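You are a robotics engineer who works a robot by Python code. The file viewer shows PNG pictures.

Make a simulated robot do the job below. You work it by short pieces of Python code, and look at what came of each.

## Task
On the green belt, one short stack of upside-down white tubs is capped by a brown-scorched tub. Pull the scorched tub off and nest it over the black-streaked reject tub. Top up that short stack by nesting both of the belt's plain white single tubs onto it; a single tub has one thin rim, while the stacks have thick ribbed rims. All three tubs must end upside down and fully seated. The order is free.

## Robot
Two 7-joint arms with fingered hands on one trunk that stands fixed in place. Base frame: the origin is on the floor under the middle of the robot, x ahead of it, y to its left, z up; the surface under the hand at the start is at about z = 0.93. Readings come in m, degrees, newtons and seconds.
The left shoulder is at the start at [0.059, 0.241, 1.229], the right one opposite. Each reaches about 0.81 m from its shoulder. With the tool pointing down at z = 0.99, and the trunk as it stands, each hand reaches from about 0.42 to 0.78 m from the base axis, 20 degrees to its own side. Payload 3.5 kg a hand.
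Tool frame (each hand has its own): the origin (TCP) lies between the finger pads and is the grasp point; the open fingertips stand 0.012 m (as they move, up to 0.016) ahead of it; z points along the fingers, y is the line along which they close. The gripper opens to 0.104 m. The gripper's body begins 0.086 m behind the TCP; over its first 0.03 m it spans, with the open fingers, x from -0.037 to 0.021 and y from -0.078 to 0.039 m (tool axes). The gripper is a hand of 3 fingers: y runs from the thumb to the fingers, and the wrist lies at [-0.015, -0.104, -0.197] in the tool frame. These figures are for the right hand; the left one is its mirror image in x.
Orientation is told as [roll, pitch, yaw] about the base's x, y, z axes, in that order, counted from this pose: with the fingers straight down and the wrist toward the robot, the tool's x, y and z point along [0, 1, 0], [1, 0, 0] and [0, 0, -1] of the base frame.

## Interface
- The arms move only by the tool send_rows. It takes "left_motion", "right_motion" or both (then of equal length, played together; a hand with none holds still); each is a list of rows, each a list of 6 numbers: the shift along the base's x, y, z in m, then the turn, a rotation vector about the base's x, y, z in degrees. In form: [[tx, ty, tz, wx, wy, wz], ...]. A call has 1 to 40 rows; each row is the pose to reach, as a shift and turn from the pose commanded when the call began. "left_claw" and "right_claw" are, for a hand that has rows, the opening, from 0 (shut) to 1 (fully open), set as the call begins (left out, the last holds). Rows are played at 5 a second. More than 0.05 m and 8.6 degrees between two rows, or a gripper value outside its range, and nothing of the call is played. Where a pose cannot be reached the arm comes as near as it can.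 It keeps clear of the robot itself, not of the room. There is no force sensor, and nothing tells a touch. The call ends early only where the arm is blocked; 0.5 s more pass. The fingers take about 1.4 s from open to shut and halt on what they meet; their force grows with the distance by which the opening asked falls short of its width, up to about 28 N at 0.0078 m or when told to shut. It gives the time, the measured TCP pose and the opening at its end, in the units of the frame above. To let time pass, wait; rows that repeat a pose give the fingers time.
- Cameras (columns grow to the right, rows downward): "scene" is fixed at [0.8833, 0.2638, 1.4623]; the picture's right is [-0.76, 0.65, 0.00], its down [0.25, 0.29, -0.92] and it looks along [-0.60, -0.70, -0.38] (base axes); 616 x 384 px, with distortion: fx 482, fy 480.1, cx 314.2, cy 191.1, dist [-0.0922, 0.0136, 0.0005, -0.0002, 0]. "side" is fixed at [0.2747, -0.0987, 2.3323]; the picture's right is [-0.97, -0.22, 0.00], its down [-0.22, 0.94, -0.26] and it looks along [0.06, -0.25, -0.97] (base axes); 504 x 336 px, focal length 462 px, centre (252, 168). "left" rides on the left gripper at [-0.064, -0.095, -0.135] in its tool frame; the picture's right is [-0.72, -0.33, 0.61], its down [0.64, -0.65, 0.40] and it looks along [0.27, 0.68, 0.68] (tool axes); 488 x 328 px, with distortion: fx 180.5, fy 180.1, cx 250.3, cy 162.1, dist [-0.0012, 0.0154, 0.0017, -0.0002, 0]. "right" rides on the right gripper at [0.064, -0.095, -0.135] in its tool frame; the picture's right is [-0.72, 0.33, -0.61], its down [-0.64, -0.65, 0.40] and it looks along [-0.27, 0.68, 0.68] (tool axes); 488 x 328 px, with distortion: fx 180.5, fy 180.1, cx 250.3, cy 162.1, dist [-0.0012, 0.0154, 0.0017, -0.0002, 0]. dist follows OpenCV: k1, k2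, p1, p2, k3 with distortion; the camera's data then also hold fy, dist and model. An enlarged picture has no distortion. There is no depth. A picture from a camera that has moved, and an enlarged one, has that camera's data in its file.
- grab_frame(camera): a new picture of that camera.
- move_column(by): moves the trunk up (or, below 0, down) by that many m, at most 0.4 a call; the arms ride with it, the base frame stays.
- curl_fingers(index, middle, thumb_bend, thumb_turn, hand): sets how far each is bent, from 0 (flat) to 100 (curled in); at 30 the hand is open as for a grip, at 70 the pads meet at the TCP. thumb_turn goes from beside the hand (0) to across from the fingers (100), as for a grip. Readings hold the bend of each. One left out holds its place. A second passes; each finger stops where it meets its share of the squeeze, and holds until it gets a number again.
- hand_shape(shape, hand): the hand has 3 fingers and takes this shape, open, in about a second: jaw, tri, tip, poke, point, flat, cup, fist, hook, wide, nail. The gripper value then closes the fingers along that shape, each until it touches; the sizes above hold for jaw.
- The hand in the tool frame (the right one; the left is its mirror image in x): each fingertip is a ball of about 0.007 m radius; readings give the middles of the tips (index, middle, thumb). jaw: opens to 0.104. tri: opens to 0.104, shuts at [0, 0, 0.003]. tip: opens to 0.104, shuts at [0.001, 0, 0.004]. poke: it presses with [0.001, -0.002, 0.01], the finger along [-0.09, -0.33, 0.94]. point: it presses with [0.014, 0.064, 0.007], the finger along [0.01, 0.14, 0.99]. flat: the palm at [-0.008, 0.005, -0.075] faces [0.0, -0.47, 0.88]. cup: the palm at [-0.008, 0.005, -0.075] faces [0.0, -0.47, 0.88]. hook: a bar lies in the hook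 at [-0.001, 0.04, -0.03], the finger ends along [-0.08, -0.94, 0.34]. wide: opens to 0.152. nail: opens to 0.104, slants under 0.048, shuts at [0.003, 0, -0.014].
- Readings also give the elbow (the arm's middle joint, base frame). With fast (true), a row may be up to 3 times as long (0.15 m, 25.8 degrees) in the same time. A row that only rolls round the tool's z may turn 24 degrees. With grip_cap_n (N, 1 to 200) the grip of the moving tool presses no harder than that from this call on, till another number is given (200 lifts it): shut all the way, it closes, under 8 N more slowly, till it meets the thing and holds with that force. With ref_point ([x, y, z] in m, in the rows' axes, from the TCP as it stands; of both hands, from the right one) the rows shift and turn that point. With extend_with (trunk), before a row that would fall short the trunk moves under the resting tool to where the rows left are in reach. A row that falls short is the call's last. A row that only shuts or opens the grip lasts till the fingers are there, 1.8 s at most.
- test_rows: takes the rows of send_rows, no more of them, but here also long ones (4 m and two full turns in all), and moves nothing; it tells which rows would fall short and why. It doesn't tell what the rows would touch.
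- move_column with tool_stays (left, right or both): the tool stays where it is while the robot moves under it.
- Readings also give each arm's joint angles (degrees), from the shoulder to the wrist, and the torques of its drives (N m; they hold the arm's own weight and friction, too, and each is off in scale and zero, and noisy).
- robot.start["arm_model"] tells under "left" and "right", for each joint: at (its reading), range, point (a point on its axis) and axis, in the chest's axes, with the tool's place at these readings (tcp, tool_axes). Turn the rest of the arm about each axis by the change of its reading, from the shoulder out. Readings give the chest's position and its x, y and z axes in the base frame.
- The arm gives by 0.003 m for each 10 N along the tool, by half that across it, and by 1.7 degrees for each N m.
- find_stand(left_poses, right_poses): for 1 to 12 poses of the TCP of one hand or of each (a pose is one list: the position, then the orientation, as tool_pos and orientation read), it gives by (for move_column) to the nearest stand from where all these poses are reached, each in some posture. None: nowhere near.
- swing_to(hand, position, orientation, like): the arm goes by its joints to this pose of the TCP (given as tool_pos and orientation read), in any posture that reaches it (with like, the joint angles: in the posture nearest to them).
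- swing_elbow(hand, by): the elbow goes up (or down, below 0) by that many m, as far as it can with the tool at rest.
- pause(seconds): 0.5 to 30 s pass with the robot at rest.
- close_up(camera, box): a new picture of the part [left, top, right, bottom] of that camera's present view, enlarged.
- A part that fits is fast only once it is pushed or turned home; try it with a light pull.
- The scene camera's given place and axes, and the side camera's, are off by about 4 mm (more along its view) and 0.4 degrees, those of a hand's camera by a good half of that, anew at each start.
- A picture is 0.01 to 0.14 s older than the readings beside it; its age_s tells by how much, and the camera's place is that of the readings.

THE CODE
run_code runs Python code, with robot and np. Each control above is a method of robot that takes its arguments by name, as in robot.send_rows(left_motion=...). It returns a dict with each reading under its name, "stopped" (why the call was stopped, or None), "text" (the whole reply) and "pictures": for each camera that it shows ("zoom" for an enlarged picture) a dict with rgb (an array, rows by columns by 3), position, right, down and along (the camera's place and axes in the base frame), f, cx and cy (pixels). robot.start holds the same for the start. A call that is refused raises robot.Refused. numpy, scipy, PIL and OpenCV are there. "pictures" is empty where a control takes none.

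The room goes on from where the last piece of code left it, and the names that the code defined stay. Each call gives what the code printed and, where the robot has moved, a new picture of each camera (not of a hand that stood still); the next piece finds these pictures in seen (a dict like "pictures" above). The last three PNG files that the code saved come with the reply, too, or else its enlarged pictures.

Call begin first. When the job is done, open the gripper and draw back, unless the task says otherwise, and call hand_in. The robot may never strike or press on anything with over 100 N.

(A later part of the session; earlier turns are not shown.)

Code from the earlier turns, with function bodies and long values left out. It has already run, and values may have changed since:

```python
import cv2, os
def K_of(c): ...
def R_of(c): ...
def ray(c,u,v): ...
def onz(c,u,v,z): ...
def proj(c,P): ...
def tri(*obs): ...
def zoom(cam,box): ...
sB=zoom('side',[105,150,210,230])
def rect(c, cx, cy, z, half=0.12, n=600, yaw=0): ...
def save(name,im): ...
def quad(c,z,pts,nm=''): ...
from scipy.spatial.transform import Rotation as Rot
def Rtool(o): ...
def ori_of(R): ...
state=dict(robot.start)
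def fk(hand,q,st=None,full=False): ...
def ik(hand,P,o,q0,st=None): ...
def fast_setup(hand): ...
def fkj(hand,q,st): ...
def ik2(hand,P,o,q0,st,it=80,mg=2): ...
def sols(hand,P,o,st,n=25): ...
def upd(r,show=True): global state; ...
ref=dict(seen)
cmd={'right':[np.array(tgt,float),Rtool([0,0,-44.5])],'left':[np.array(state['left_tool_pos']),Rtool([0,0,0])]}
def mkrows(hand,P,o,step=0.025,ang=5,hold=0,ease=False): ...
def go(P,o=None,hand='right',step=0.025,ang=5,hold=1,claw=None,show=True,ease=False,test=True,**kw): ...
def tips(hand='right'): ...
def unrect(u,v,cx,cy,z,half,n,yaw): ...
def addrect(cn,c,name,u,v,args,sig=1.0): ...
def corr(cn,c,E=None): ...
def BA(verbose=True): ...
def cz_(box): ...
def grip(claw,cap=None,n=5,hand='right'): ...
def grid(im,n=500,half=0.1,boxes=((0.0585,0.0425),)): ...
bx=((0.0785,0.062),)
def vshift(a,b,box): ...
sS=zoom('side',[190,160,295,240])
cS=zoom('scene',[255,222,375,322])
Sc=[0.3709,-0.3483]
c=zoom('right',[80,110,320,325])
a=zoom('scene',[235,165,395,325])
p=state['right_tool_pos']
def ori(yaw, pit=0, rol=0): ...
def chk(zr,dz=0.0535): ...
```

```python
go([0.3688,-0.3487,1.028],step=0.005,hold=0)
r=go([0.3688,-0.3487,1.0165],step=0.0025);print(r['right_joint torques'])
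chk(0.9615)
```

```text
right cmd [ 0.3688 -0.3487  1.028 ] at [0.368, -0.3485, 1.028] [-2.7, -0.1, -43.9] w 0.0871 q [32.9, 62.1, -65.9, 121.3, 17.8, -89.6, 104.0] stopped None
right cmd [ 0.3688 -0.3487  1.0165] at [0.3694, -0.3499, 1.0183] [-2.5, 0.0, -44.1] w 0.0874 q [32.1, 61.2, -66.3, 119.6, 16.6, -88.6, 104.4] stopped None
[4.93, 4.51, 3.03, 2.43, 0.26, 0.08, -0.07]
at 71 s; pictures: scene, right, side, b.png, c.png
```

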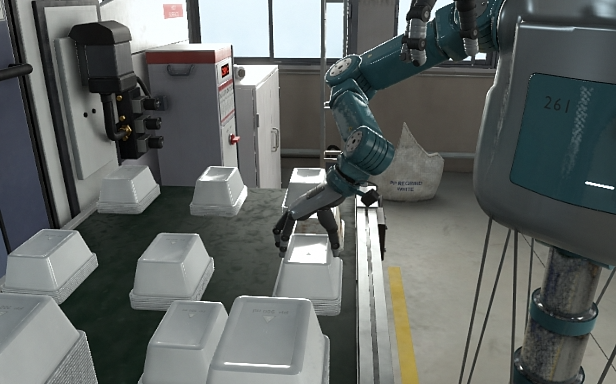

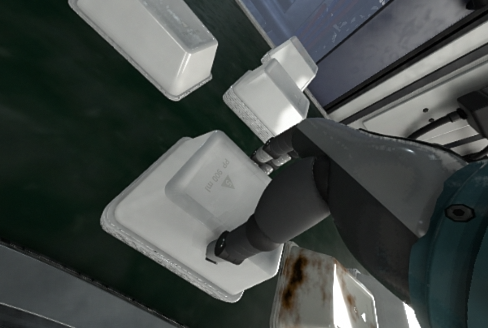

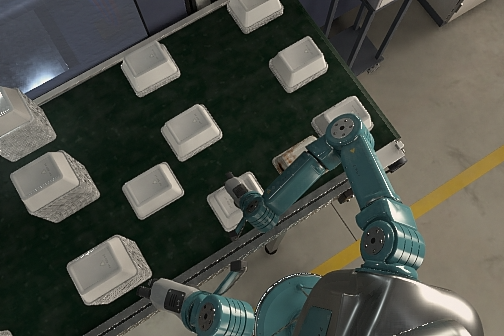

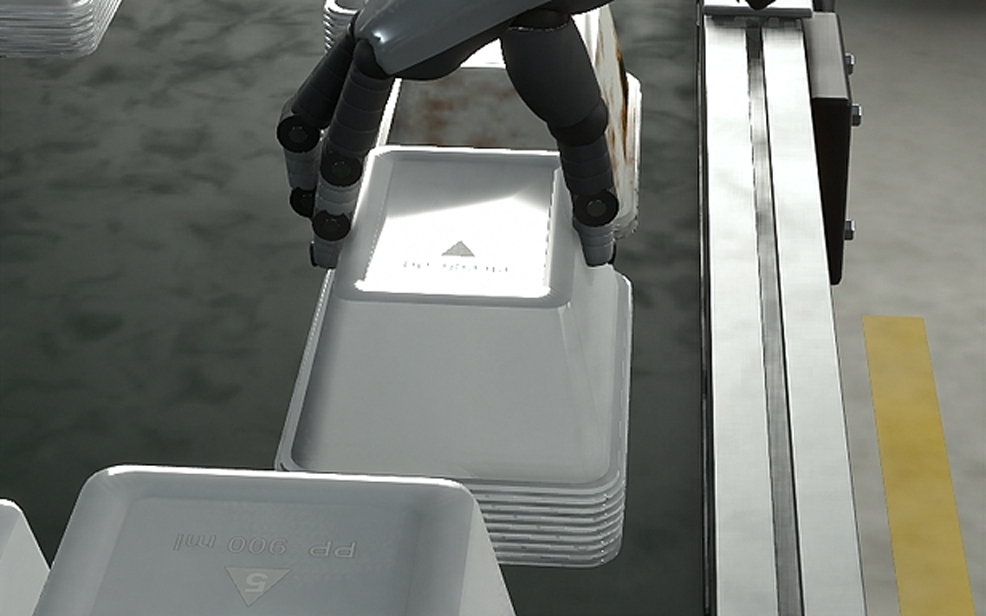

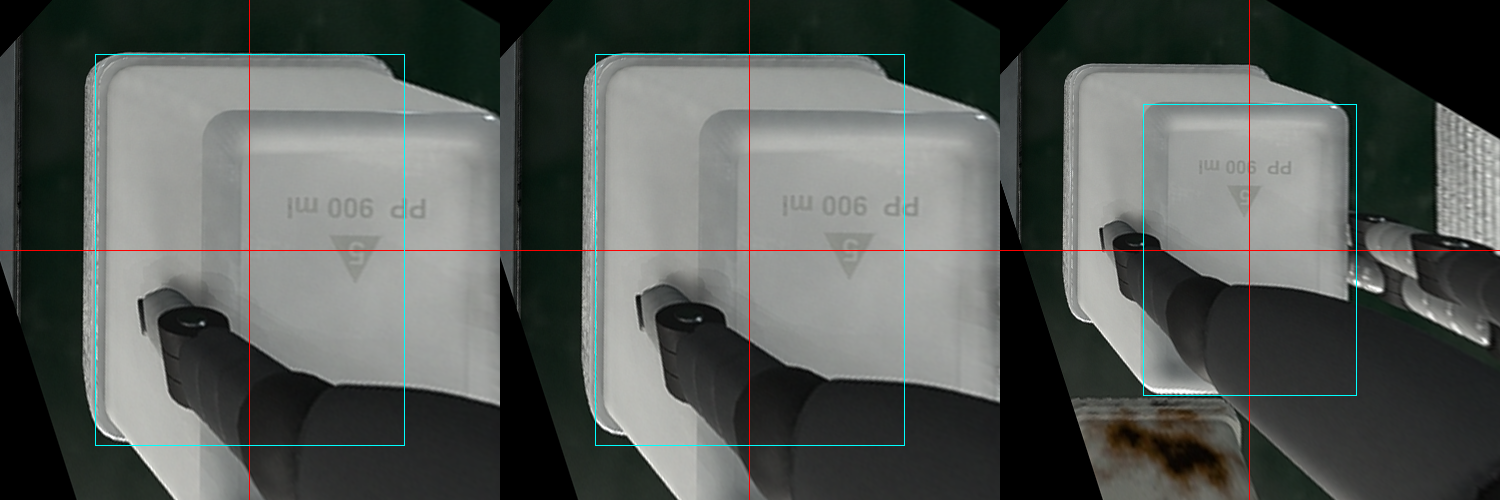

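```python
def seat(xy,zc,box=[270,225,360,322],tb=(225,150,360,290)):
    grip(0.1,cap=10,n=4)
    b0=zoom('scene',box)
    go([*xy,zc+0.008],step=0.008,hold=0)
    for dz in (0.002,-0.001,-0.003,-0.005):
        z=zc+dz
        r=go([*xy,z],step=0.003,show=False,hold=1)
        q_=zoom('scene',box)
        print(round(z,4),r['right_tool_pos'],r['right_orientation'],r['right_joint torques'],vshift(b0['rgb'],q_['rgb'],tb))
        if r['right_tool_pos'][2]-z>0.005: break
    go([*xy,zc+0.02],step=0.006,hold=0)
    go([*xy,zc+0.07],step=0.02,claw=1.0,hold=3)
    q_=zoom('scene',box);print(vshift(b0['rgb'],q_['rgb'],tb))
    save('a.png',np.hstack([b0['rgb'],q_['rgb']]))
grip(1.0,n=4)
go([0.3688,-0.3487,1.045],step=0.008,hold=0)
go([0.371,-0.348,1.065],[0,0,-44.5],step=0.01)
e1=zoom('scene',[318,294,348,318])
seat([0.371,-0.348],1.0334)
e2=zoom('scene',[318,294,348,318])
save('b.png',np.hstack([e1['rgb'],e2['rgb']]))
```

```text
grip 0.1011 [32.0, 30.0, 30.0, 97.0] [[0.0059, 0.0575, 0.0031], [-0.0109, 0.0588, 0.0048], [0.0004, -0.06, 0.0023]] [0.3677, -0.349, 1.0159] [7.04, 5.83, 4.55, 2.4, -0.56, -0.1, 0.02] None
right cmd [ 0.3688 -0.3487  1.045 ] at [0.3697, -0.3488, 1.0466] [-2.6, 0.0, -44.0] w 0.0993 q [33.8, 63.0, -64.2, 123.5, 19.9, -91.7, 102.9] stopped None
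right cmd [ 0.371 -0.348  1.065] at [0.3711, -0.3465, 1.0653] [-0.1, 0.3, -44.3] w 0.0993 q [35.9, 65.9, -64.0, 126.8, 22.5, -91.0, 104.7] stopped None
grip 0.0117 [67.0, 66.0, 65.0, 100.0] [[0.0056, 0.0123, 0.0042], [-0.0111, 0.0113, 0.0037], [-0.0002, -0.0117, 0.0022]] [0.3712, -0.3467, 1.0653] [6.82, 5.52, 4.77, 2.15, -0.56, -0.06, 0.02] None
right cmd [ 0.371  -0.348   1.0414] at [0.3714, -0.3474, 1.0419] [-0.1, 0.3, -44.3] w 0.0117 q [33.7, 64.3, -65.3, 123.5, 19.4, -88.3, 105.5] stopped None
1.0354 [0.3708, -0.3484, 1.0361] [-0.1, 0.3, -44.3] [6.21, 5.45, 4.32, 2.36, -0.51, -0.06, 0.05] (-0.2, 0, 0.89)
1.0324 [0.3709, -0.3478, 1.035] [0.3, 0.1, -44.3] [5.51, 5.5, 3.29, 1.81, -0.12, 0.12, -0.03] (1.72, 0, 0.68)
1.0304 [0.3725, -0.3481, 1.0337] [0.3, 0.1, -44.3] [4.67, 4.87, 2.72, 1.33, -0.16, -0.02, -0.05] (2.14, 0, 0.63)
1.0284 [0.3736, -0.3487, 1.0331] [0.4, 0.0, -44.3] [3.96, 5.33, 1.88, 0.97, 0.36, 0.08, -0.14] (3.52, 1, 0.55)
right cmd [ 0.371  -0.348   1.0534] at [0.3716, -0.3473, 1.0533] [0.0, 0.2, -44.3] w 0.0106 q [34.2, 64.9, -63.9, 125.2, 20.8, -89.8, 104.7] stopped None
right cmd [ 0.371  -0.348   1.1034] at [0.3712, -0.3483, 1.1034] [0.0, 0.2, -44.3] w 0.0977 q [38.0, 67.7, -59.5, 131.1, 27.6, -95.4, 102.3] stopped None
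(0.2, -2, 0.86)
at 85 s; pictures: scene, right, side, a.png, b.png
```

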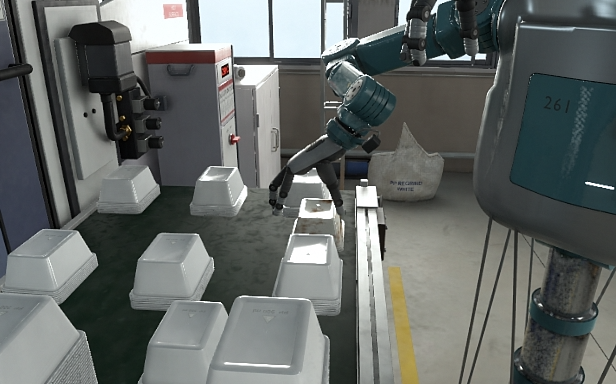

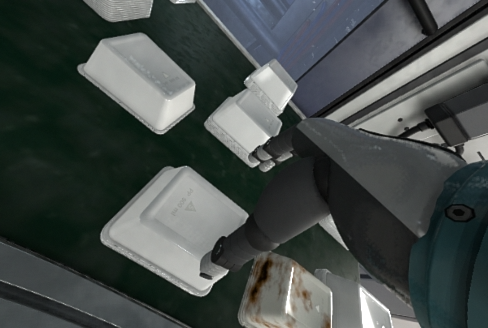

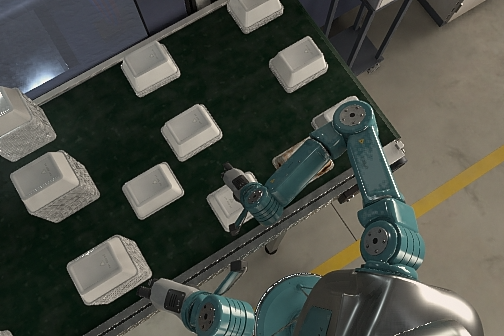

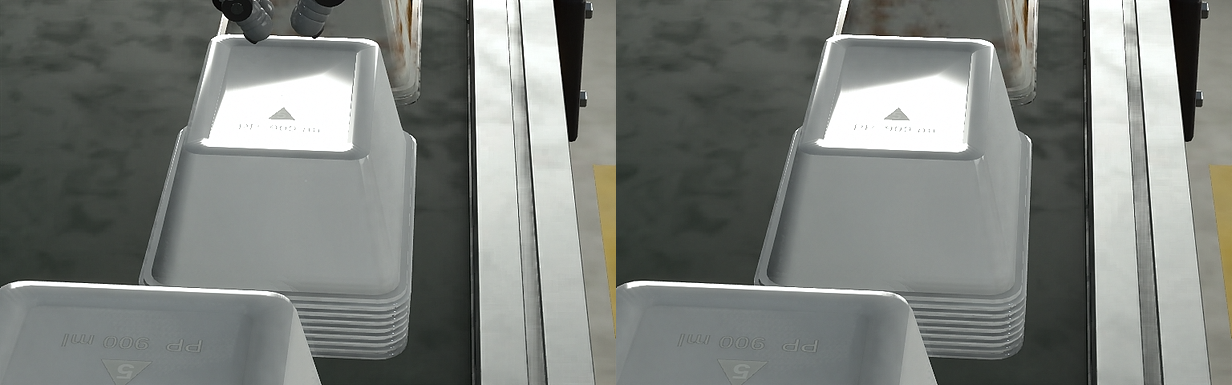

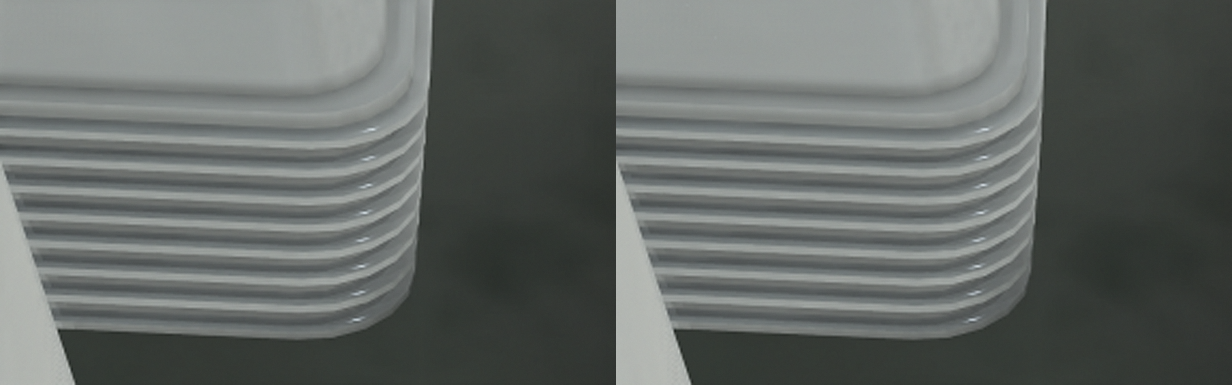

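```python
go([0.52,-0.345,1.18],[0,0,-44.7],step=0.03,claw=1.0)
r=upd(robot.move_column(by=-0.07));print(r['left_tool_pos'],r['chest axes'])
cmd['right'][0]=cmd['right'][0]+[0,0,-0.07];cmd['left'][0]=cmd['left'][0]+[0,0,-0.07]
print(cmd['right'][0])
Bc=[0.641,-0.3225]
for nm,p in [('B',Bc+[0.989,0,0,-45]),('Sup',Sc+[1.10,0,0,-44.5])]:
    print(nm,ik2('right',np.array(p[:3]),p[3:],state['right_joint angles'],state)[:2])
cb=zoom('right',[60,60,300,300])
save('a.png',np.hstack([grid(rect(corr('side',sB),*Bc,0.998,0.1,500,yaw=45)),grid(rect(corr('right',cb),*Bc,0.998,0.1,500,yaw=45)),grid(rect(corr('right',cb),*Bc,0.938,0.1,500,yaw=45),boxes=bx)]))
save('b.png',cb['rgb'])
```

```text
right cmd [ 0.52  -0.345  1.18 ] at [0.5202, -0.3454, 1.1809] [-0.2, 0.0, -44.8] w 0.0977 q [59.6, 49.0, -57.1, 100.6, 34.1, -98.3, 82.0] stopped None
stopped: None
   right_tool_pos [0.5194, -0.3454, 1.1102]
   right_orientation [-0.1, -0.1, -44.8]
   right_width 0.0977
   right_joint angles [43.9, 37.5, -30.3, 102.7, 17.0, -107.0, 65.9]
   right_elbow [0.2156, -0.4143, 1.1898]
   chest position [0.0133, -0.0, 1.3612]
[0.403, -0.0649, 1.3412] [[0.9993, 0.0, -0.0365], [0.0, 1.0, 0.0], [0.0365, 0.0, 0.9993]]
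[ 0.52  -0.345  1.11 ]
B (array([ 55.7106,  17.5097, -39.4309,  49.0566,   7.4571, -73.1669,
        64.893 ]), np.float64(0.0001204083374979205))
Sup (array([  25.921 ,   61.8293,  -30.167 ,  137.6112,   30.8902, -110.2675,
         89.5475]), np.float64(1.0867612672043273e-06))
at 91 s; pictures: scene, right, left, side, a.png, b.png
```

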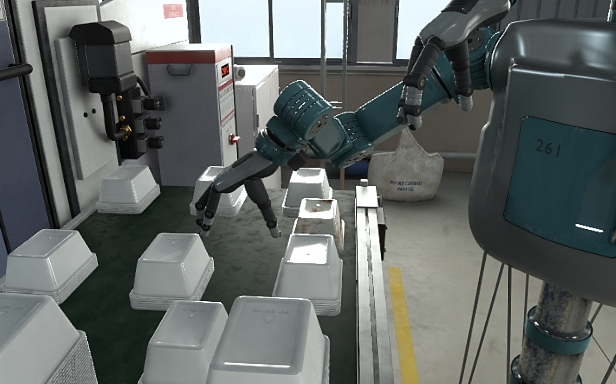

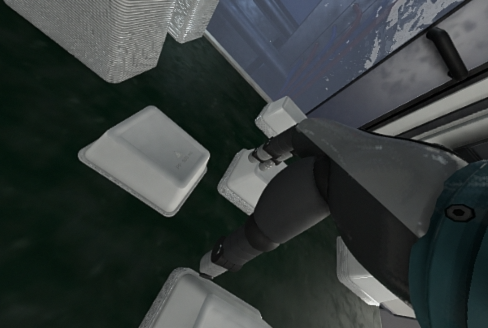

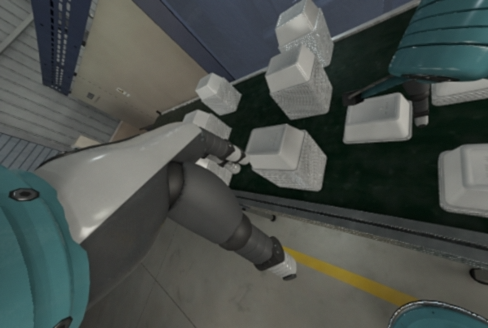

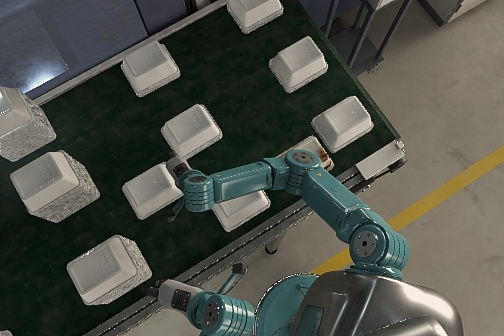

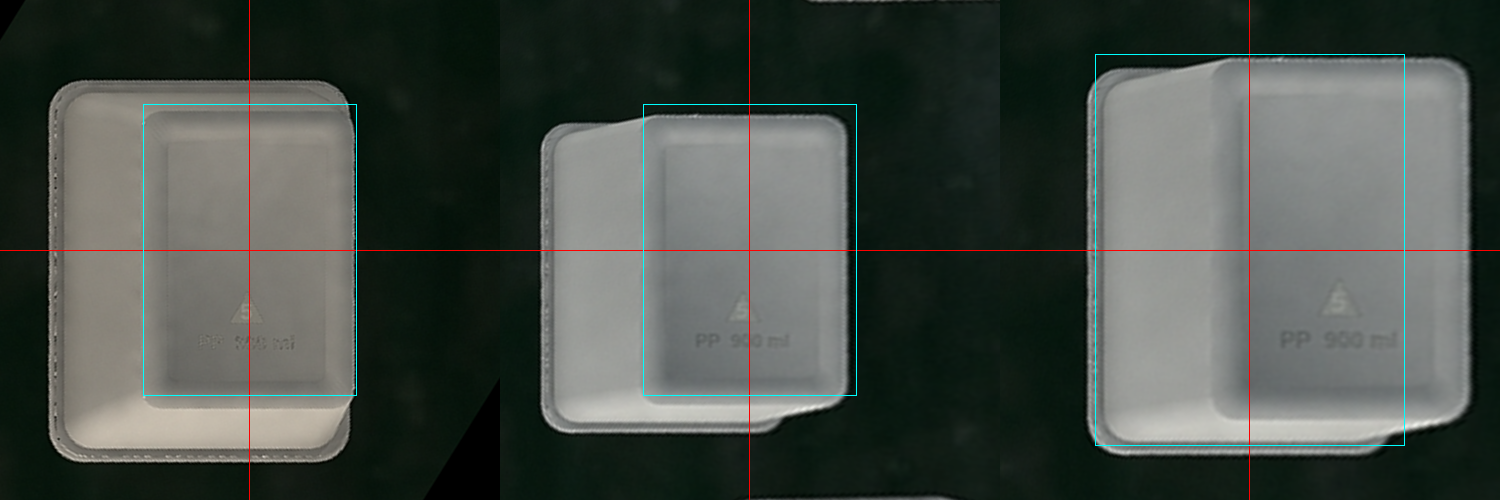

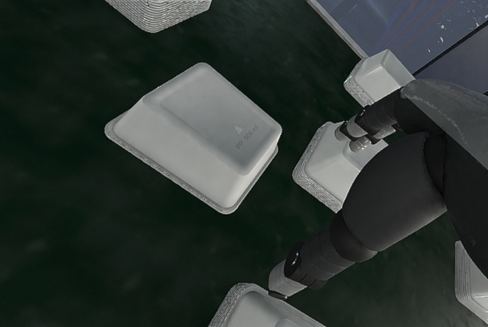

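```python
go([0.6368,-0.3239,1.08],[0,0,-45],step=0.02,claw=1.0,hold=0)
go([0.6368,-0.3239,1.022],[0,0,-45],step=0.012)
c=zoom('right',[90,120,310,320])
p=state['right_tool_pos']
save('b.png',np.hstack([grid(rect(corr('right',c),p[0],p[1],0.998,0.1,500,yaw=state['right_orientation'][2]+90)),grid(rect(corr('right',c),p[0],p[1],0.938,0.1,500,yaw=state['right_orientation'][2]+90),boxes=bx)]))
print(state['right_fingertips'],state['right_bend'],state['right_elbow'])
```

```text
right cmd [ 0.6368 -0.3239  1.08  ] at [0.6351, -0.3233, 1.0816] [-0.2, 0.0, -44.8] w 0.0977 q [59.4, 21.4, -36.6, 62.8, 10.1, -88.0, 60.6] stopped None
right cmd [ 0.6368 -0.3239  1.022 ] at [0.6361, -0.3243, 1.0224] [-0.2, -0.1, -44.9] w 0.0977 q [55.6, 19.5, -37.2, 56.5, 7.7, -79.6, 62.9] stopped None
[[0.006, 0.0563, 0.0029], [-0.0108, 0.0587, 0.004], [0.0, -0.0588, 0.0015]] [31.0, 30.0, 34.0, 97.0] [0.2812, -0.3258, 1.2063]
at 97 s; pictures: scene, right, side, b.png
```

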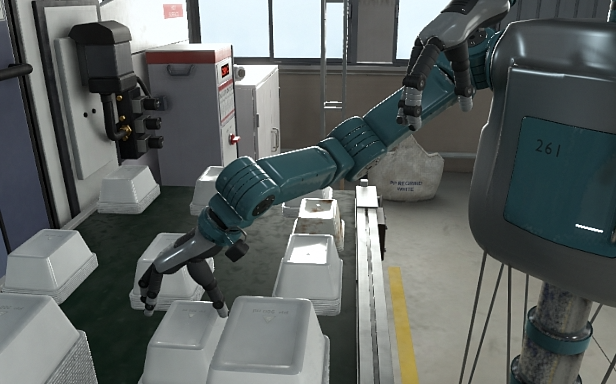

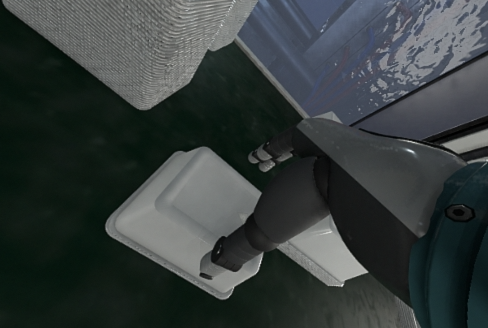

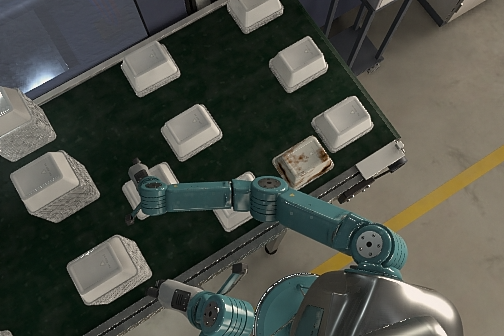

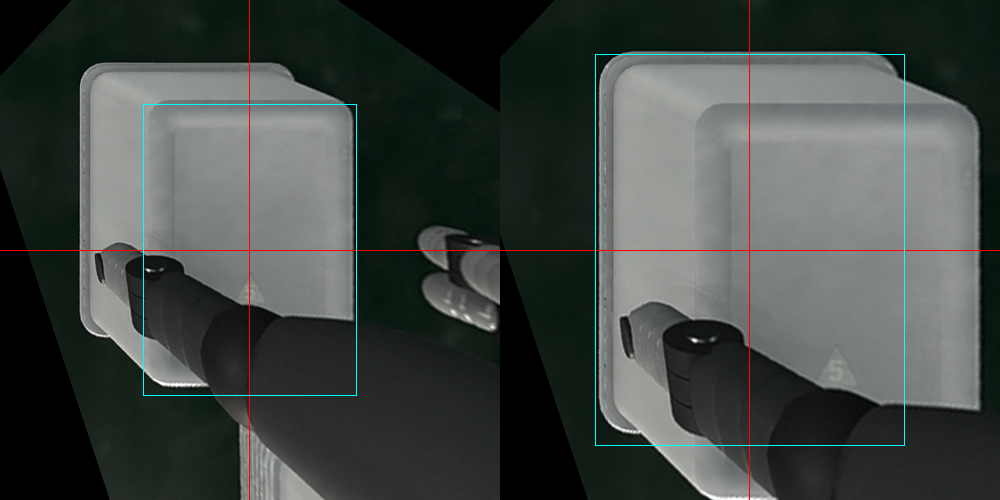

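```python
Bg=[0.6382,-0.3228]
go([*Bg,0.989],step=0.006)
grip(0.0,10)
c1=zoom('right',[100,110,320,320])
go([*Bg,1.005],step=0.004)
c2=zoom('right',[100,110,320,320])
go([*Bg,1.06],step=0.012)
c3=zoom('right',[100,110,320,320])
```

```text
right cmd [ 0.6382 -0.3228  0.989 ] at [0.6391, -0.3222, 0.9892] [0.0, -0.1, -44.8] w 0.0977 q [54.7, 17.4, -37.7, 50.5, 6.2, -73.9, 64.2] stopped None
grip 0.0883 [36.0, 37.0, 37.0, 98.0] [[0.0057, 0.0504, 0.0047], [-0.011, 0.05, 0.0041], [0.0, -0.048, 0.0045]] [0.6394, -0.3224, 0.9897] [13.73, 1.33, 2.5, 3.23, -0.33, 0.26, -0.03] None
right cmd [ 0.6382 -0.3228  1.005 ] at [0.6387, -0.3221, 1.0048] [0.1, -0.1, -44.8] w 0.0852 q [55.0, 18.3, -37.2, 53.5, 6.6, -76.7, 63.5] stopped None
right cmd [ 0.6382 -0.3228  1.06  ] at [0.6376, -0.3221, 1.061] [-0.1, -0.1, -44.8] w 0.0851 q [58.3, 20.7, -37.5, 60.3, 9.6, -84.8, 61.8] stopped None
at 105 s; pictures: scene, right, side, 217_zoom.png, 220_zoom.png, 223_zoom.png
```

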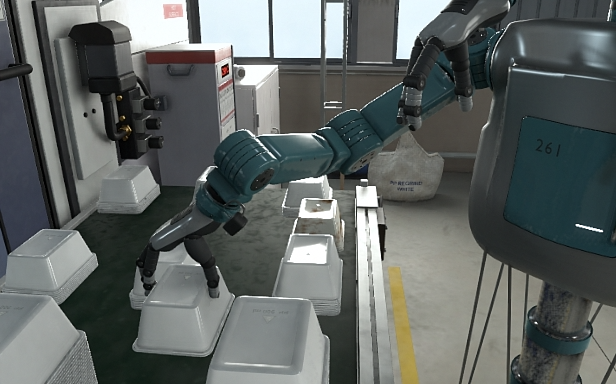

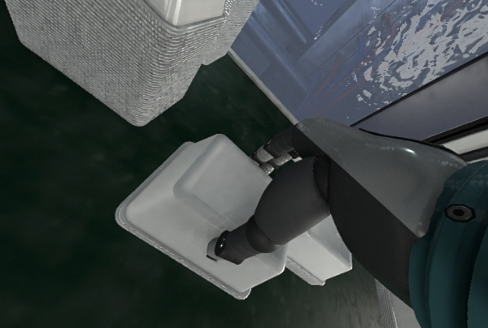

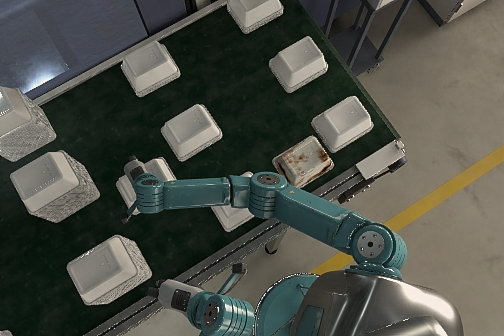

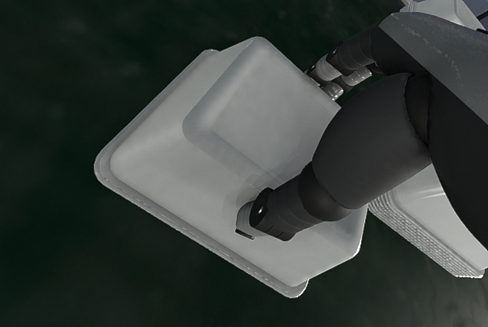

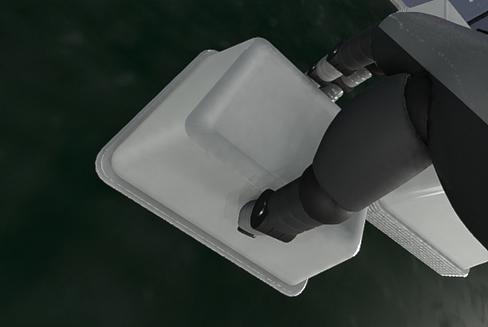

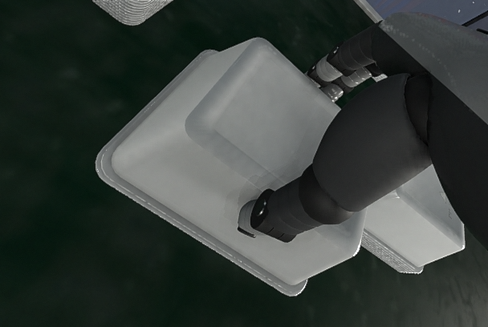

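```python
go([0.60,-0.328,1.075],step=0.015,ease=True,hold=0)
r=upd(robot.move_column(by=0.07))
cmd['right'][0]=cmd['right'][0]+[0,0,0.07];cmd['left'][0]=cmd['left'][0]+[0,0,0.07]
print(cmd['right'][0])
assert abs(r['right_tool_pos'][2]-cmd['right'][0][2])<0.005
go([0.370,-0.3485,1.105],[0,0,-44.5],step=0.022,ease=True)
chk(0.9646)
print(state['right_elbow'])
```

```text
right cmd [ 0.6   -0.328  1.075] at [0.6005, -0.3285, 1.0749] [0.0, -0.1, -44.8] w 0.0851 q [52.5, 26.5, -35.2, 76.8, 11.0, -93.4, 62.9] stopped None
stopped: None
   right_tool_pos [0.6007, -0.3278, 1.1438]
   right_orientation [-0.1, 0.0, -44.9]
   right_width 0.0826
   right_joint angles [47.1, 15.3, -17.3, 73.9, -5.3, -92.8, 50.0]
   right_elbow [0.2586, -0.3114, 1.2476]
   chest position [0.0068, -0.0004, 1.4306]
[ 0.6   -0.328  1.145]
right cmd [ 0.37   -0.3485  1.105 ] at [0.3704, -0.3487, 1.105] [-0.1, 0.0, -44.4] w 0.0848 q [2.2, 27.1, -4.7, 131.1, -2.5, -106.8, 53.5] stopped None
[0.0612, -0.3762, 1.159]
at 112 s; pictures: scene, right, left, side, b.png, c.png
```

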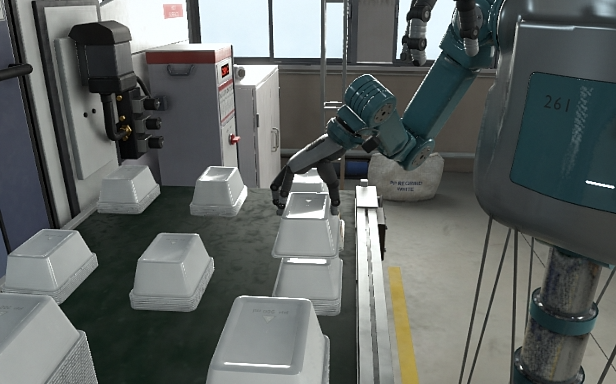

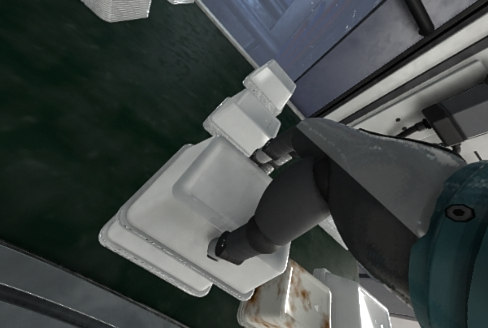

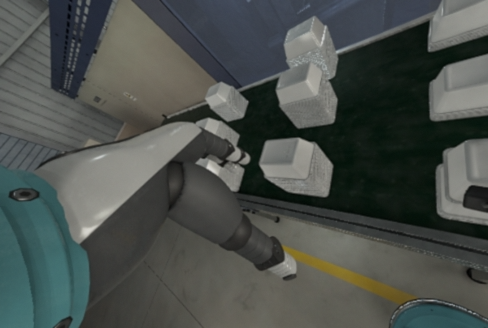

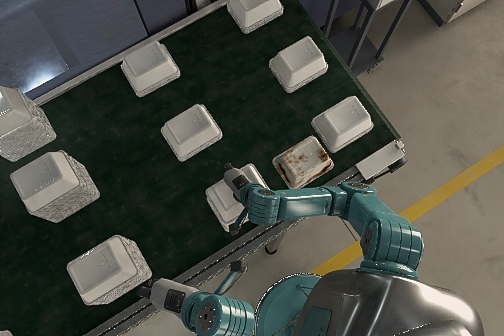

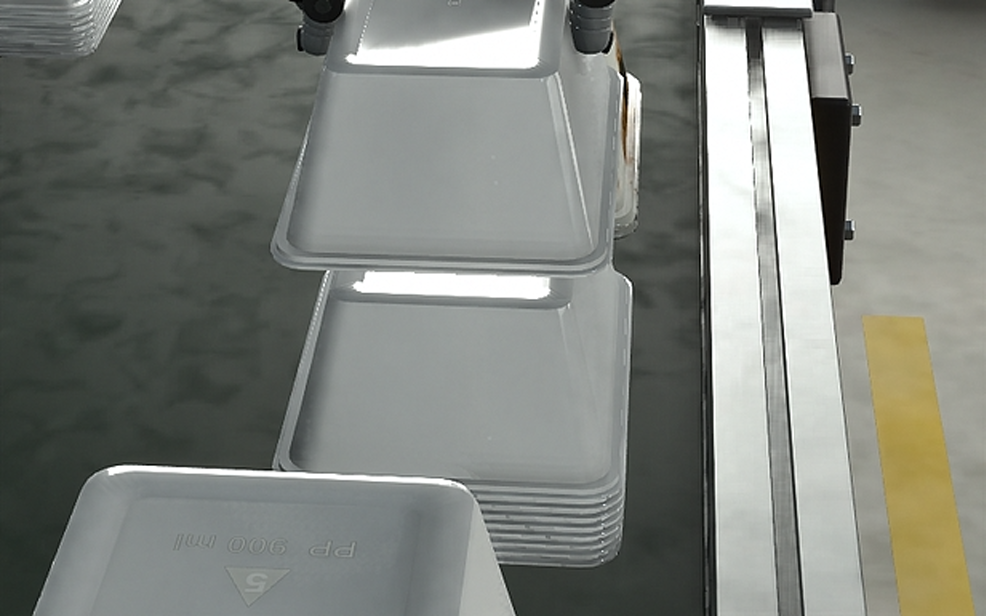

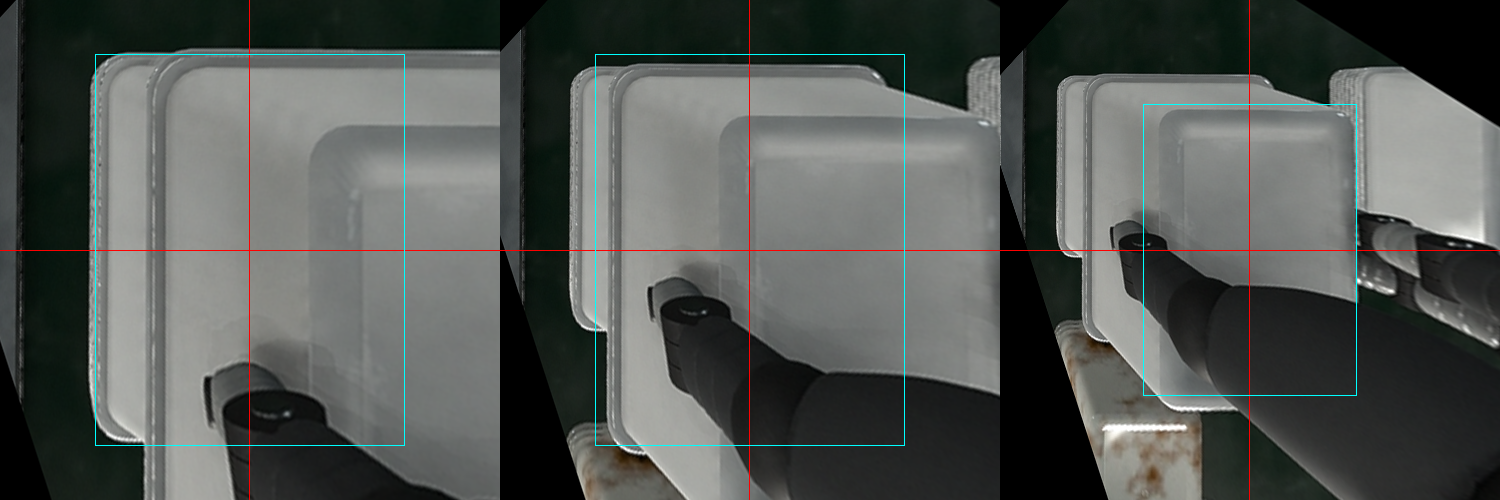

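```python
go([0.3701,-0.3426,1.095],step=0.006,hold=0)
go([0.3701,-0.3426,1.052],step=0.008)
chk(0.9646)
print(state['right_elbow'])
```

```text
right cmd [ 0.3701 -0.3426  1.095 ] at [0.3706, -0.3434, 1.0945] [-0.1, -0.1, -44.4] w 0.0848 q [1.2, 26.4, -6.0, 130.4, -4.0, -105.3, 54.4] stopped None
right cmd [ 0.3701 -0.3426  1.052 ] at [0.3705, -0.3419, 1.0528] [-0.1, -0.1, -44.4] w 0.0848 q [-3.0, 25.3, -7.2, 125.2, -6.7, -96.6, 56.7] stopped None
[0.0365, -0.365, 1.1532]
at 115 s; pictures: scene, right, side, b.png, c.png
```

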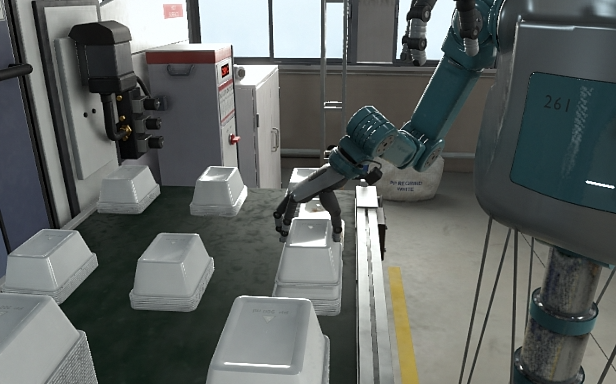

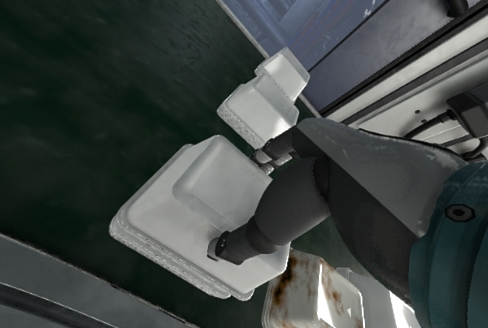

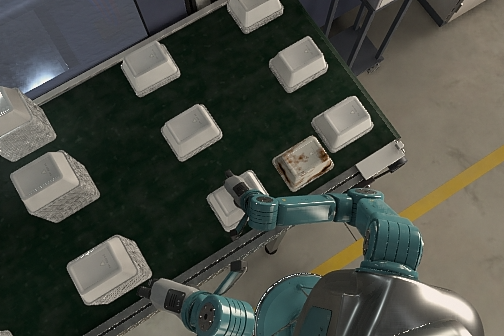

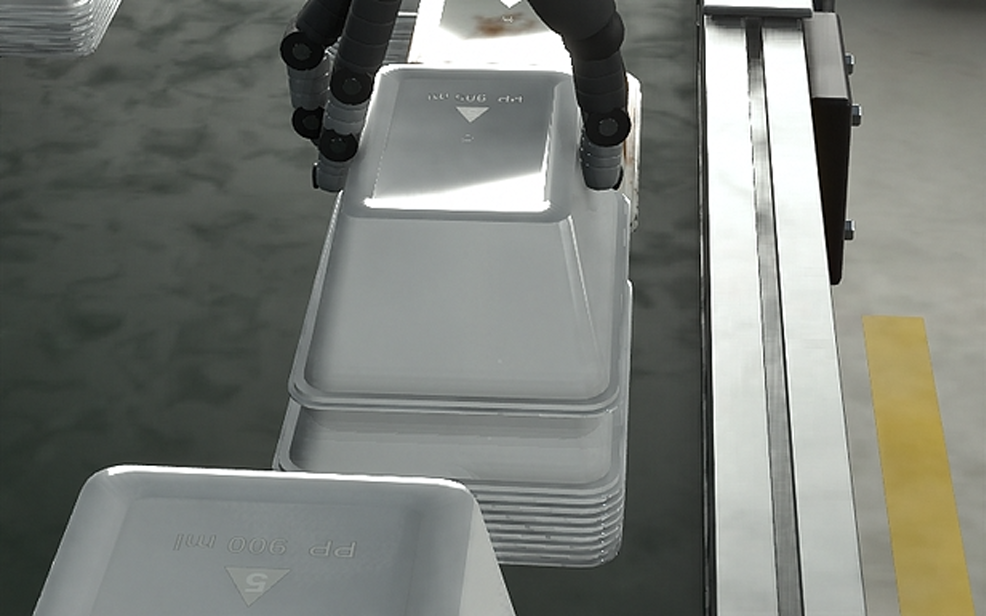

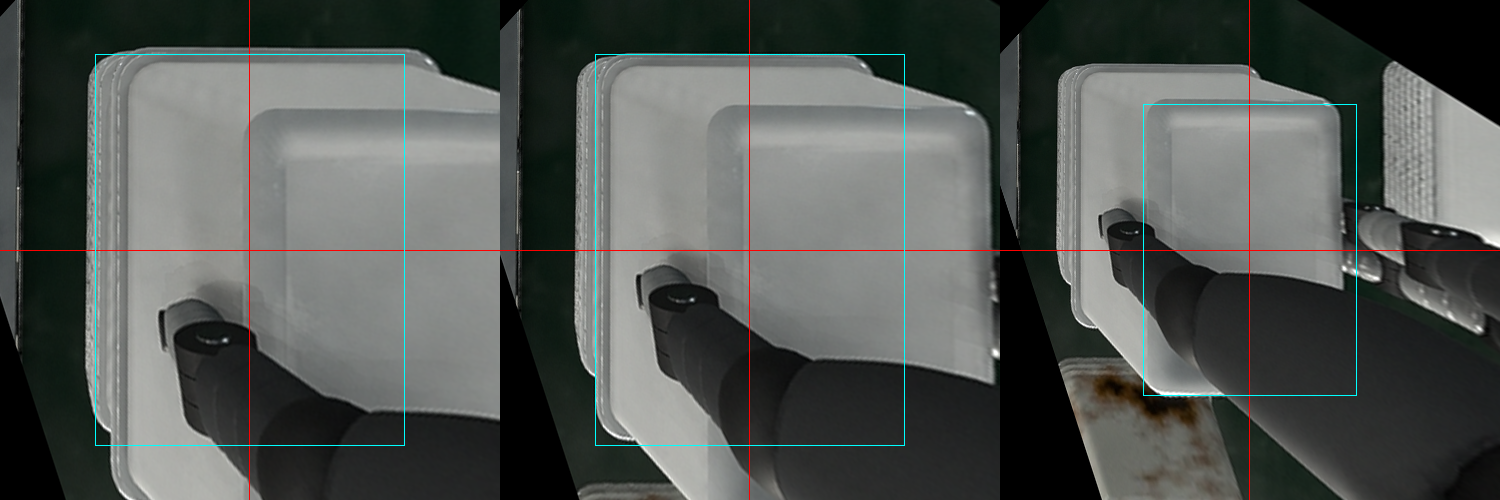

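```python
go([0.3698,-0.3432,1.031],step=0.005,hold=0)
r=go([0.3698,-0.3432,1.019],step=0.0025);print(r['right_joint torques'])
chk(0.9646)
```

```text
right cmd [ 0.3698 -0.3432  1.031 ] at [0.3695, -0.3431, 1.0321] [-0.1, -0.2, -44.4] w 0.0855 q [-4.6, 24.7, -7.8, 122.3, -8.1, -92.4, 57.9] stopped None
right cmd [ 0.3698 -0.3432  1.019 ] at [0.3695, -0.3446, 1.0214] [0.0, -0.4, -44.2] w 0.0857 q [-5.3, 24.4, -7.9, 120.8, -8.6, -90.2, 58.4] stopped None
[2.18, 2.38, 0.75, 2.58, 0.42, -0.24, -0.03]
at 118 s; pictures: scene, right, side, b.png, c.png
```

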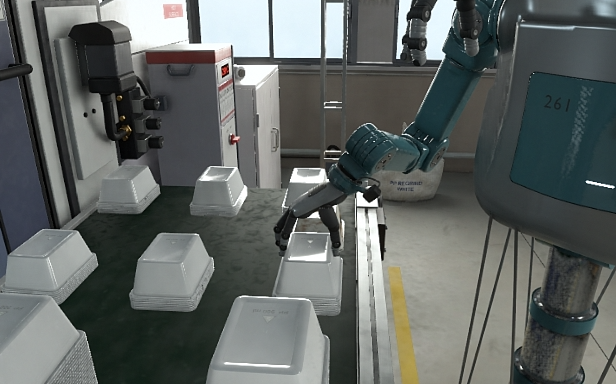

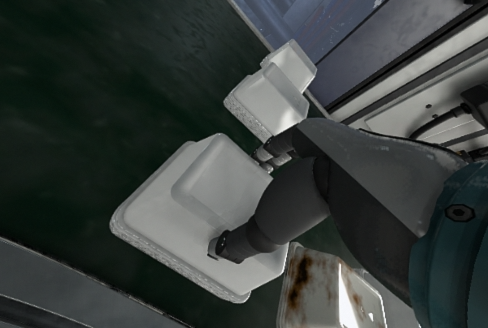

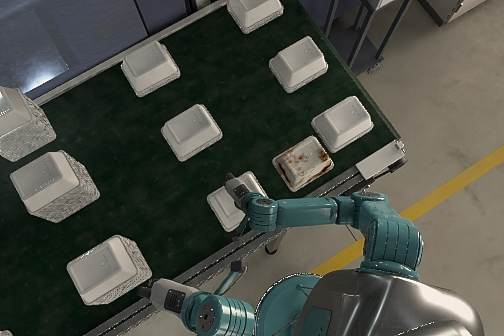

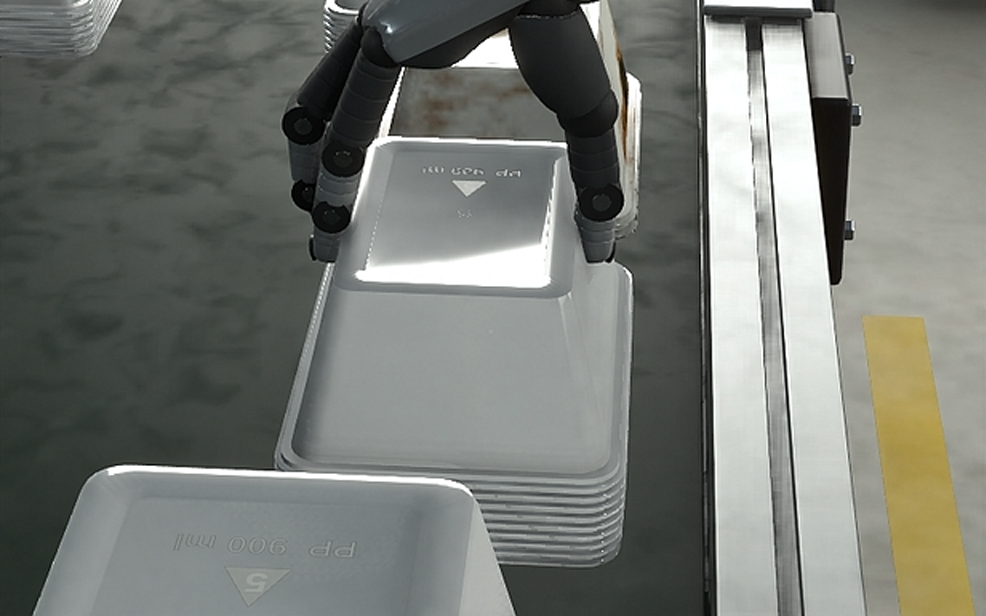

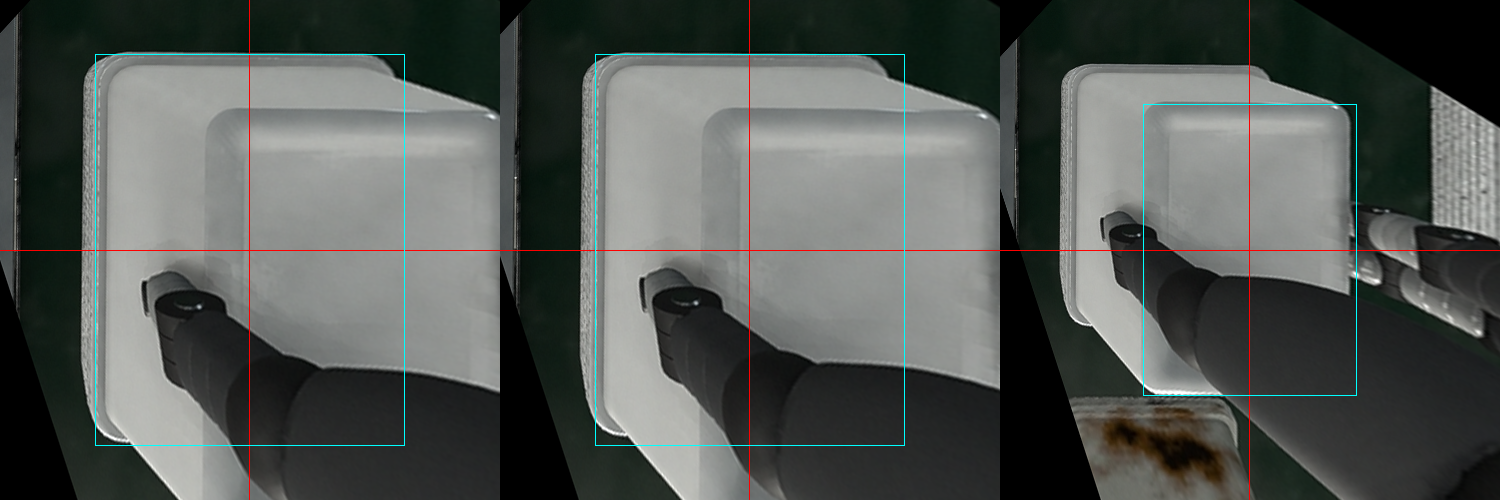

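```python
grip(1.0,n=4)
go([0.3703,-0.3445,1.048],step=0.008,hold=0)
go([0.3705,-0.348,1.07],[0,0,-44.5],step=0.01)
e1=zoom('scene',[318,292,348,318])
seat([0.3705,-0.348],1.0368,tb=(170,138,370,175))
e2=zoom('scene',[318,292,348,318])
save('b.png',np.hstack([e1['rgb'],e2['rgb']]))
```

```text
grip 0.0961 [31.0, 30.0, 34.0, 97.0] [[0.0062, 0.0578, 0.0026], [-0.0118, 0.0588, 0.0046], [0.0006, -0.0594, 0.0015]] [0.3697, -0.343, 1.0193] [4.65, 3.53, 2.27, 4.43, -0.46, 0.34, 0.02] None
right cmd [ 0.3703 -0.3445  1.048 ] at [0.371, -0.3451, 1.0482] [0.0, -0.1, -44.4] w 0.0961 q [-3.3, 25.7, -7.2, 124.5, -6.4, -95.7, 57.2] stopped None
right cmd [ 0.3705 -0.348   1.07  ] at [0.371, -0.3474, 1.0697] [0.1, -0.1, -44.2] w 0.0961 q [-1.8, 26.3, -5.8, 127.3, -4.8, -99.6, 55.5] stopped None
grip 0.0107 [68.0, 67.0, 66.0, 100.0] [[0.0068, 0.0103, 0.0028], [-0.0106, 0.0122, 0.0027], [0.0001, -0.0105, 0.0021]] [0.3709, -0.3475, 1.0693] [5.07, 3.91, 2.41, 4.14, -0.43, 0.37, 0.01] None
right cmd [ 0.3705 -0.348   1.0448] at [0.3705, -0.3478, 1.0433] [0.0, -0.1, -44.2] w 0.0102 q [-3.9, 25.6, -6.6, 124.0, -6.3, -94.6, 56.8] stopped None
1.0388 [0.3694, -0.3473, 1.0389] [0.0, -0.1, -44.2] [3.94, 3.18, 2.25, 3.56, -0.4, 0.36, 0.05] (0.07, 0, 0.95)
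1.0358 [0.3705, -0.3471, 1.0376] [0.1, -0.1, -44.2] [3.85, 2.88, 1.76, 2.86, -0.14, 0.21, -0.01] (2.05, -1, 0.96)
1.0338 [0.3695, -0.348, 1.0376] [0.2, -0.1, -44.2] [2.97, 3.08, 1.37, 2.41, 0.02, 0.13, -0.04] (3.57, -2, 0.93)
1.0318 [0.37, -0.3482, 1.0376] [0.2, -0.2, -44.3] [1.95, 2.81, 0.55, 1.45, 0.31, -0.06, -0.02] (4.17, -2, 0.95)
right cmd [ 0.3705 -0.348   1.0568] at [0.3703, -0.3473, 1.0569] [0.0, -0.1, -44.4] w 0.0095 q [-2.9, 25.5, -5.9, 125.5, -5.8, -96.8, 55.8] stopped None
right cmd [ 0.3705 -0.348   1.1068] at [0.3711, -0.3482, 1.1062] [0.0, -0.1, -44.3] w 0.1021 q [2.4, 26.9, -4.6, 131.4, -2.6, -107.2, 53.2] stopped None
(0.73, -1, 0.97)
at 135 s; pictures: scene, right, side, a.png, b.png
```

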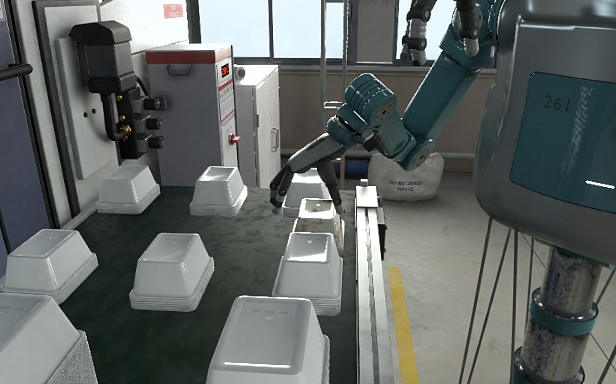

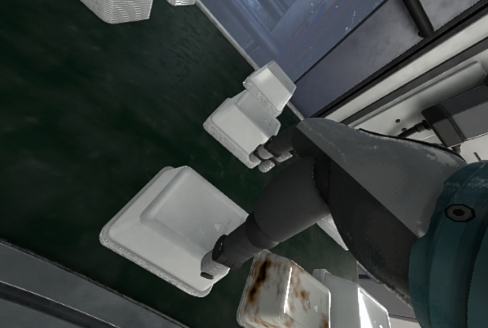

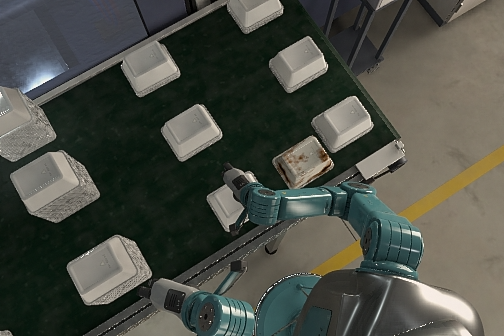

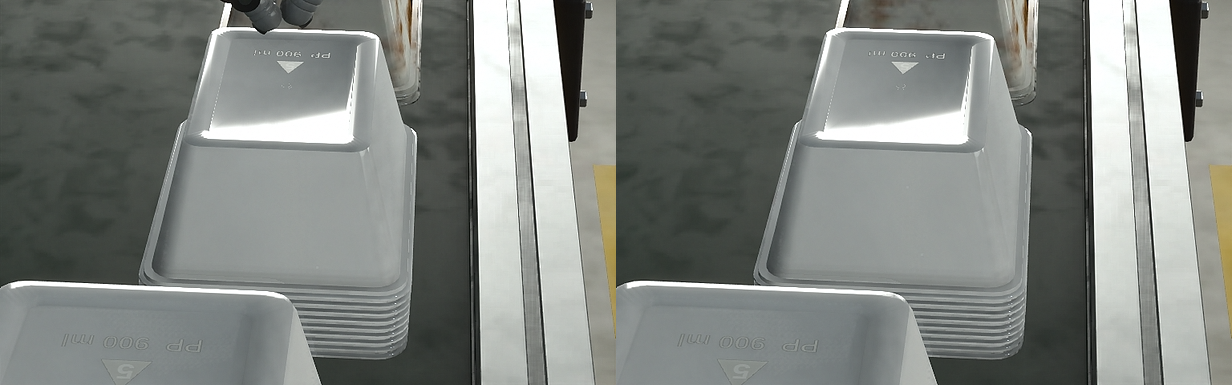

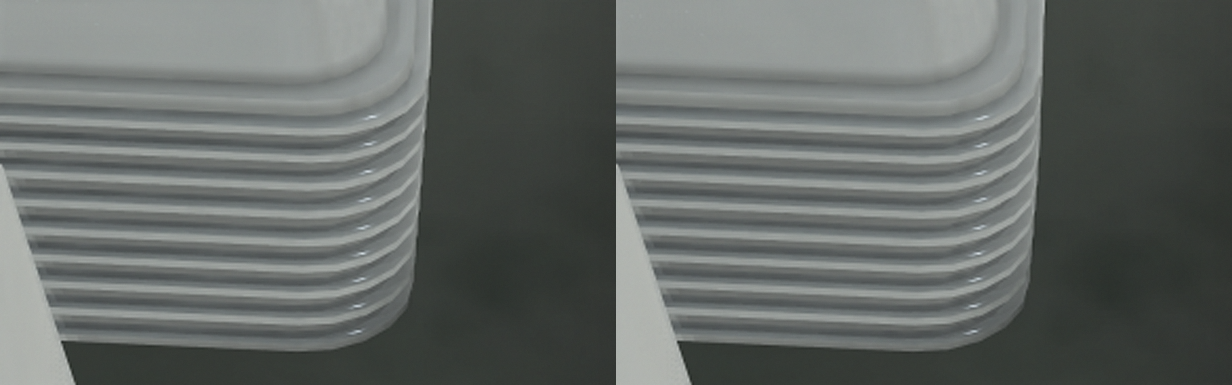

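```python
go([0.44,-0.43,1.16],[0,0,-44.5],step=0.025,claw=1.0,hold=0)
go([0.47,-0.50,1.22],[0,0,-30],step=0.025,ang=5,hold=1)
robot.pause(seconds=2)
f1=zoom('scene',[255,185,375,325]);f2=zoom('side',[195,120,345,240]);f3=zoom('left',[420,120,488,240])
save('a.png',np.hstack([f1['rgb'],cv2.resize(f2['rgb'],(577,f1['rgb'].shape[0]))]))
sn=robot.grab_frame(camera='side')['pictures']['side'];sc=robot.grab_frame(camera='scene')['pictures']['scene']
save('b.png',np.vstack([np.hstack([ref['side']['rgb'],sn['rgb'],cv2.absdiff(ref['side']['rgb'],sn['rgb'])]),cv2.resize(np.hstack([ref['scene']['rgb'],sc['rgb'],cv2.absdiff(ref['scene']['rgb'],sc['rgb'])]),(1512,314))]))
save('c.png',np.hstack([grid(rect(corr('side',f2),*Sc,1.0255,0.1,500,yaw=45.5)),grid(rect(corr('side',f2),0.2055,-0.5165,1.001,0.1,500,yaw=44.8))]))
```

```text
right cmd [ 0.44 -0.43  1.16] at [0.4392, -0.431, 1.1599] [-0.1, 0.1, -44.2] w 0.1022 q [18.0, 32.9, 3.4, 115.1, 8.4, -105.1, 42.9] stopped None
right cmd [ 0.47 -0.5   1.22] at [0.4703, -0.5004, 1.2202] [-0.1, -0.2, -29.9] w 0.1022 q [27.8, 41.9, 9.4, 102.0, 25.1, -98.6, 23.0] stopped None
at 140 s; pictures: scene, right, side, a.png, b.png, c.png
```

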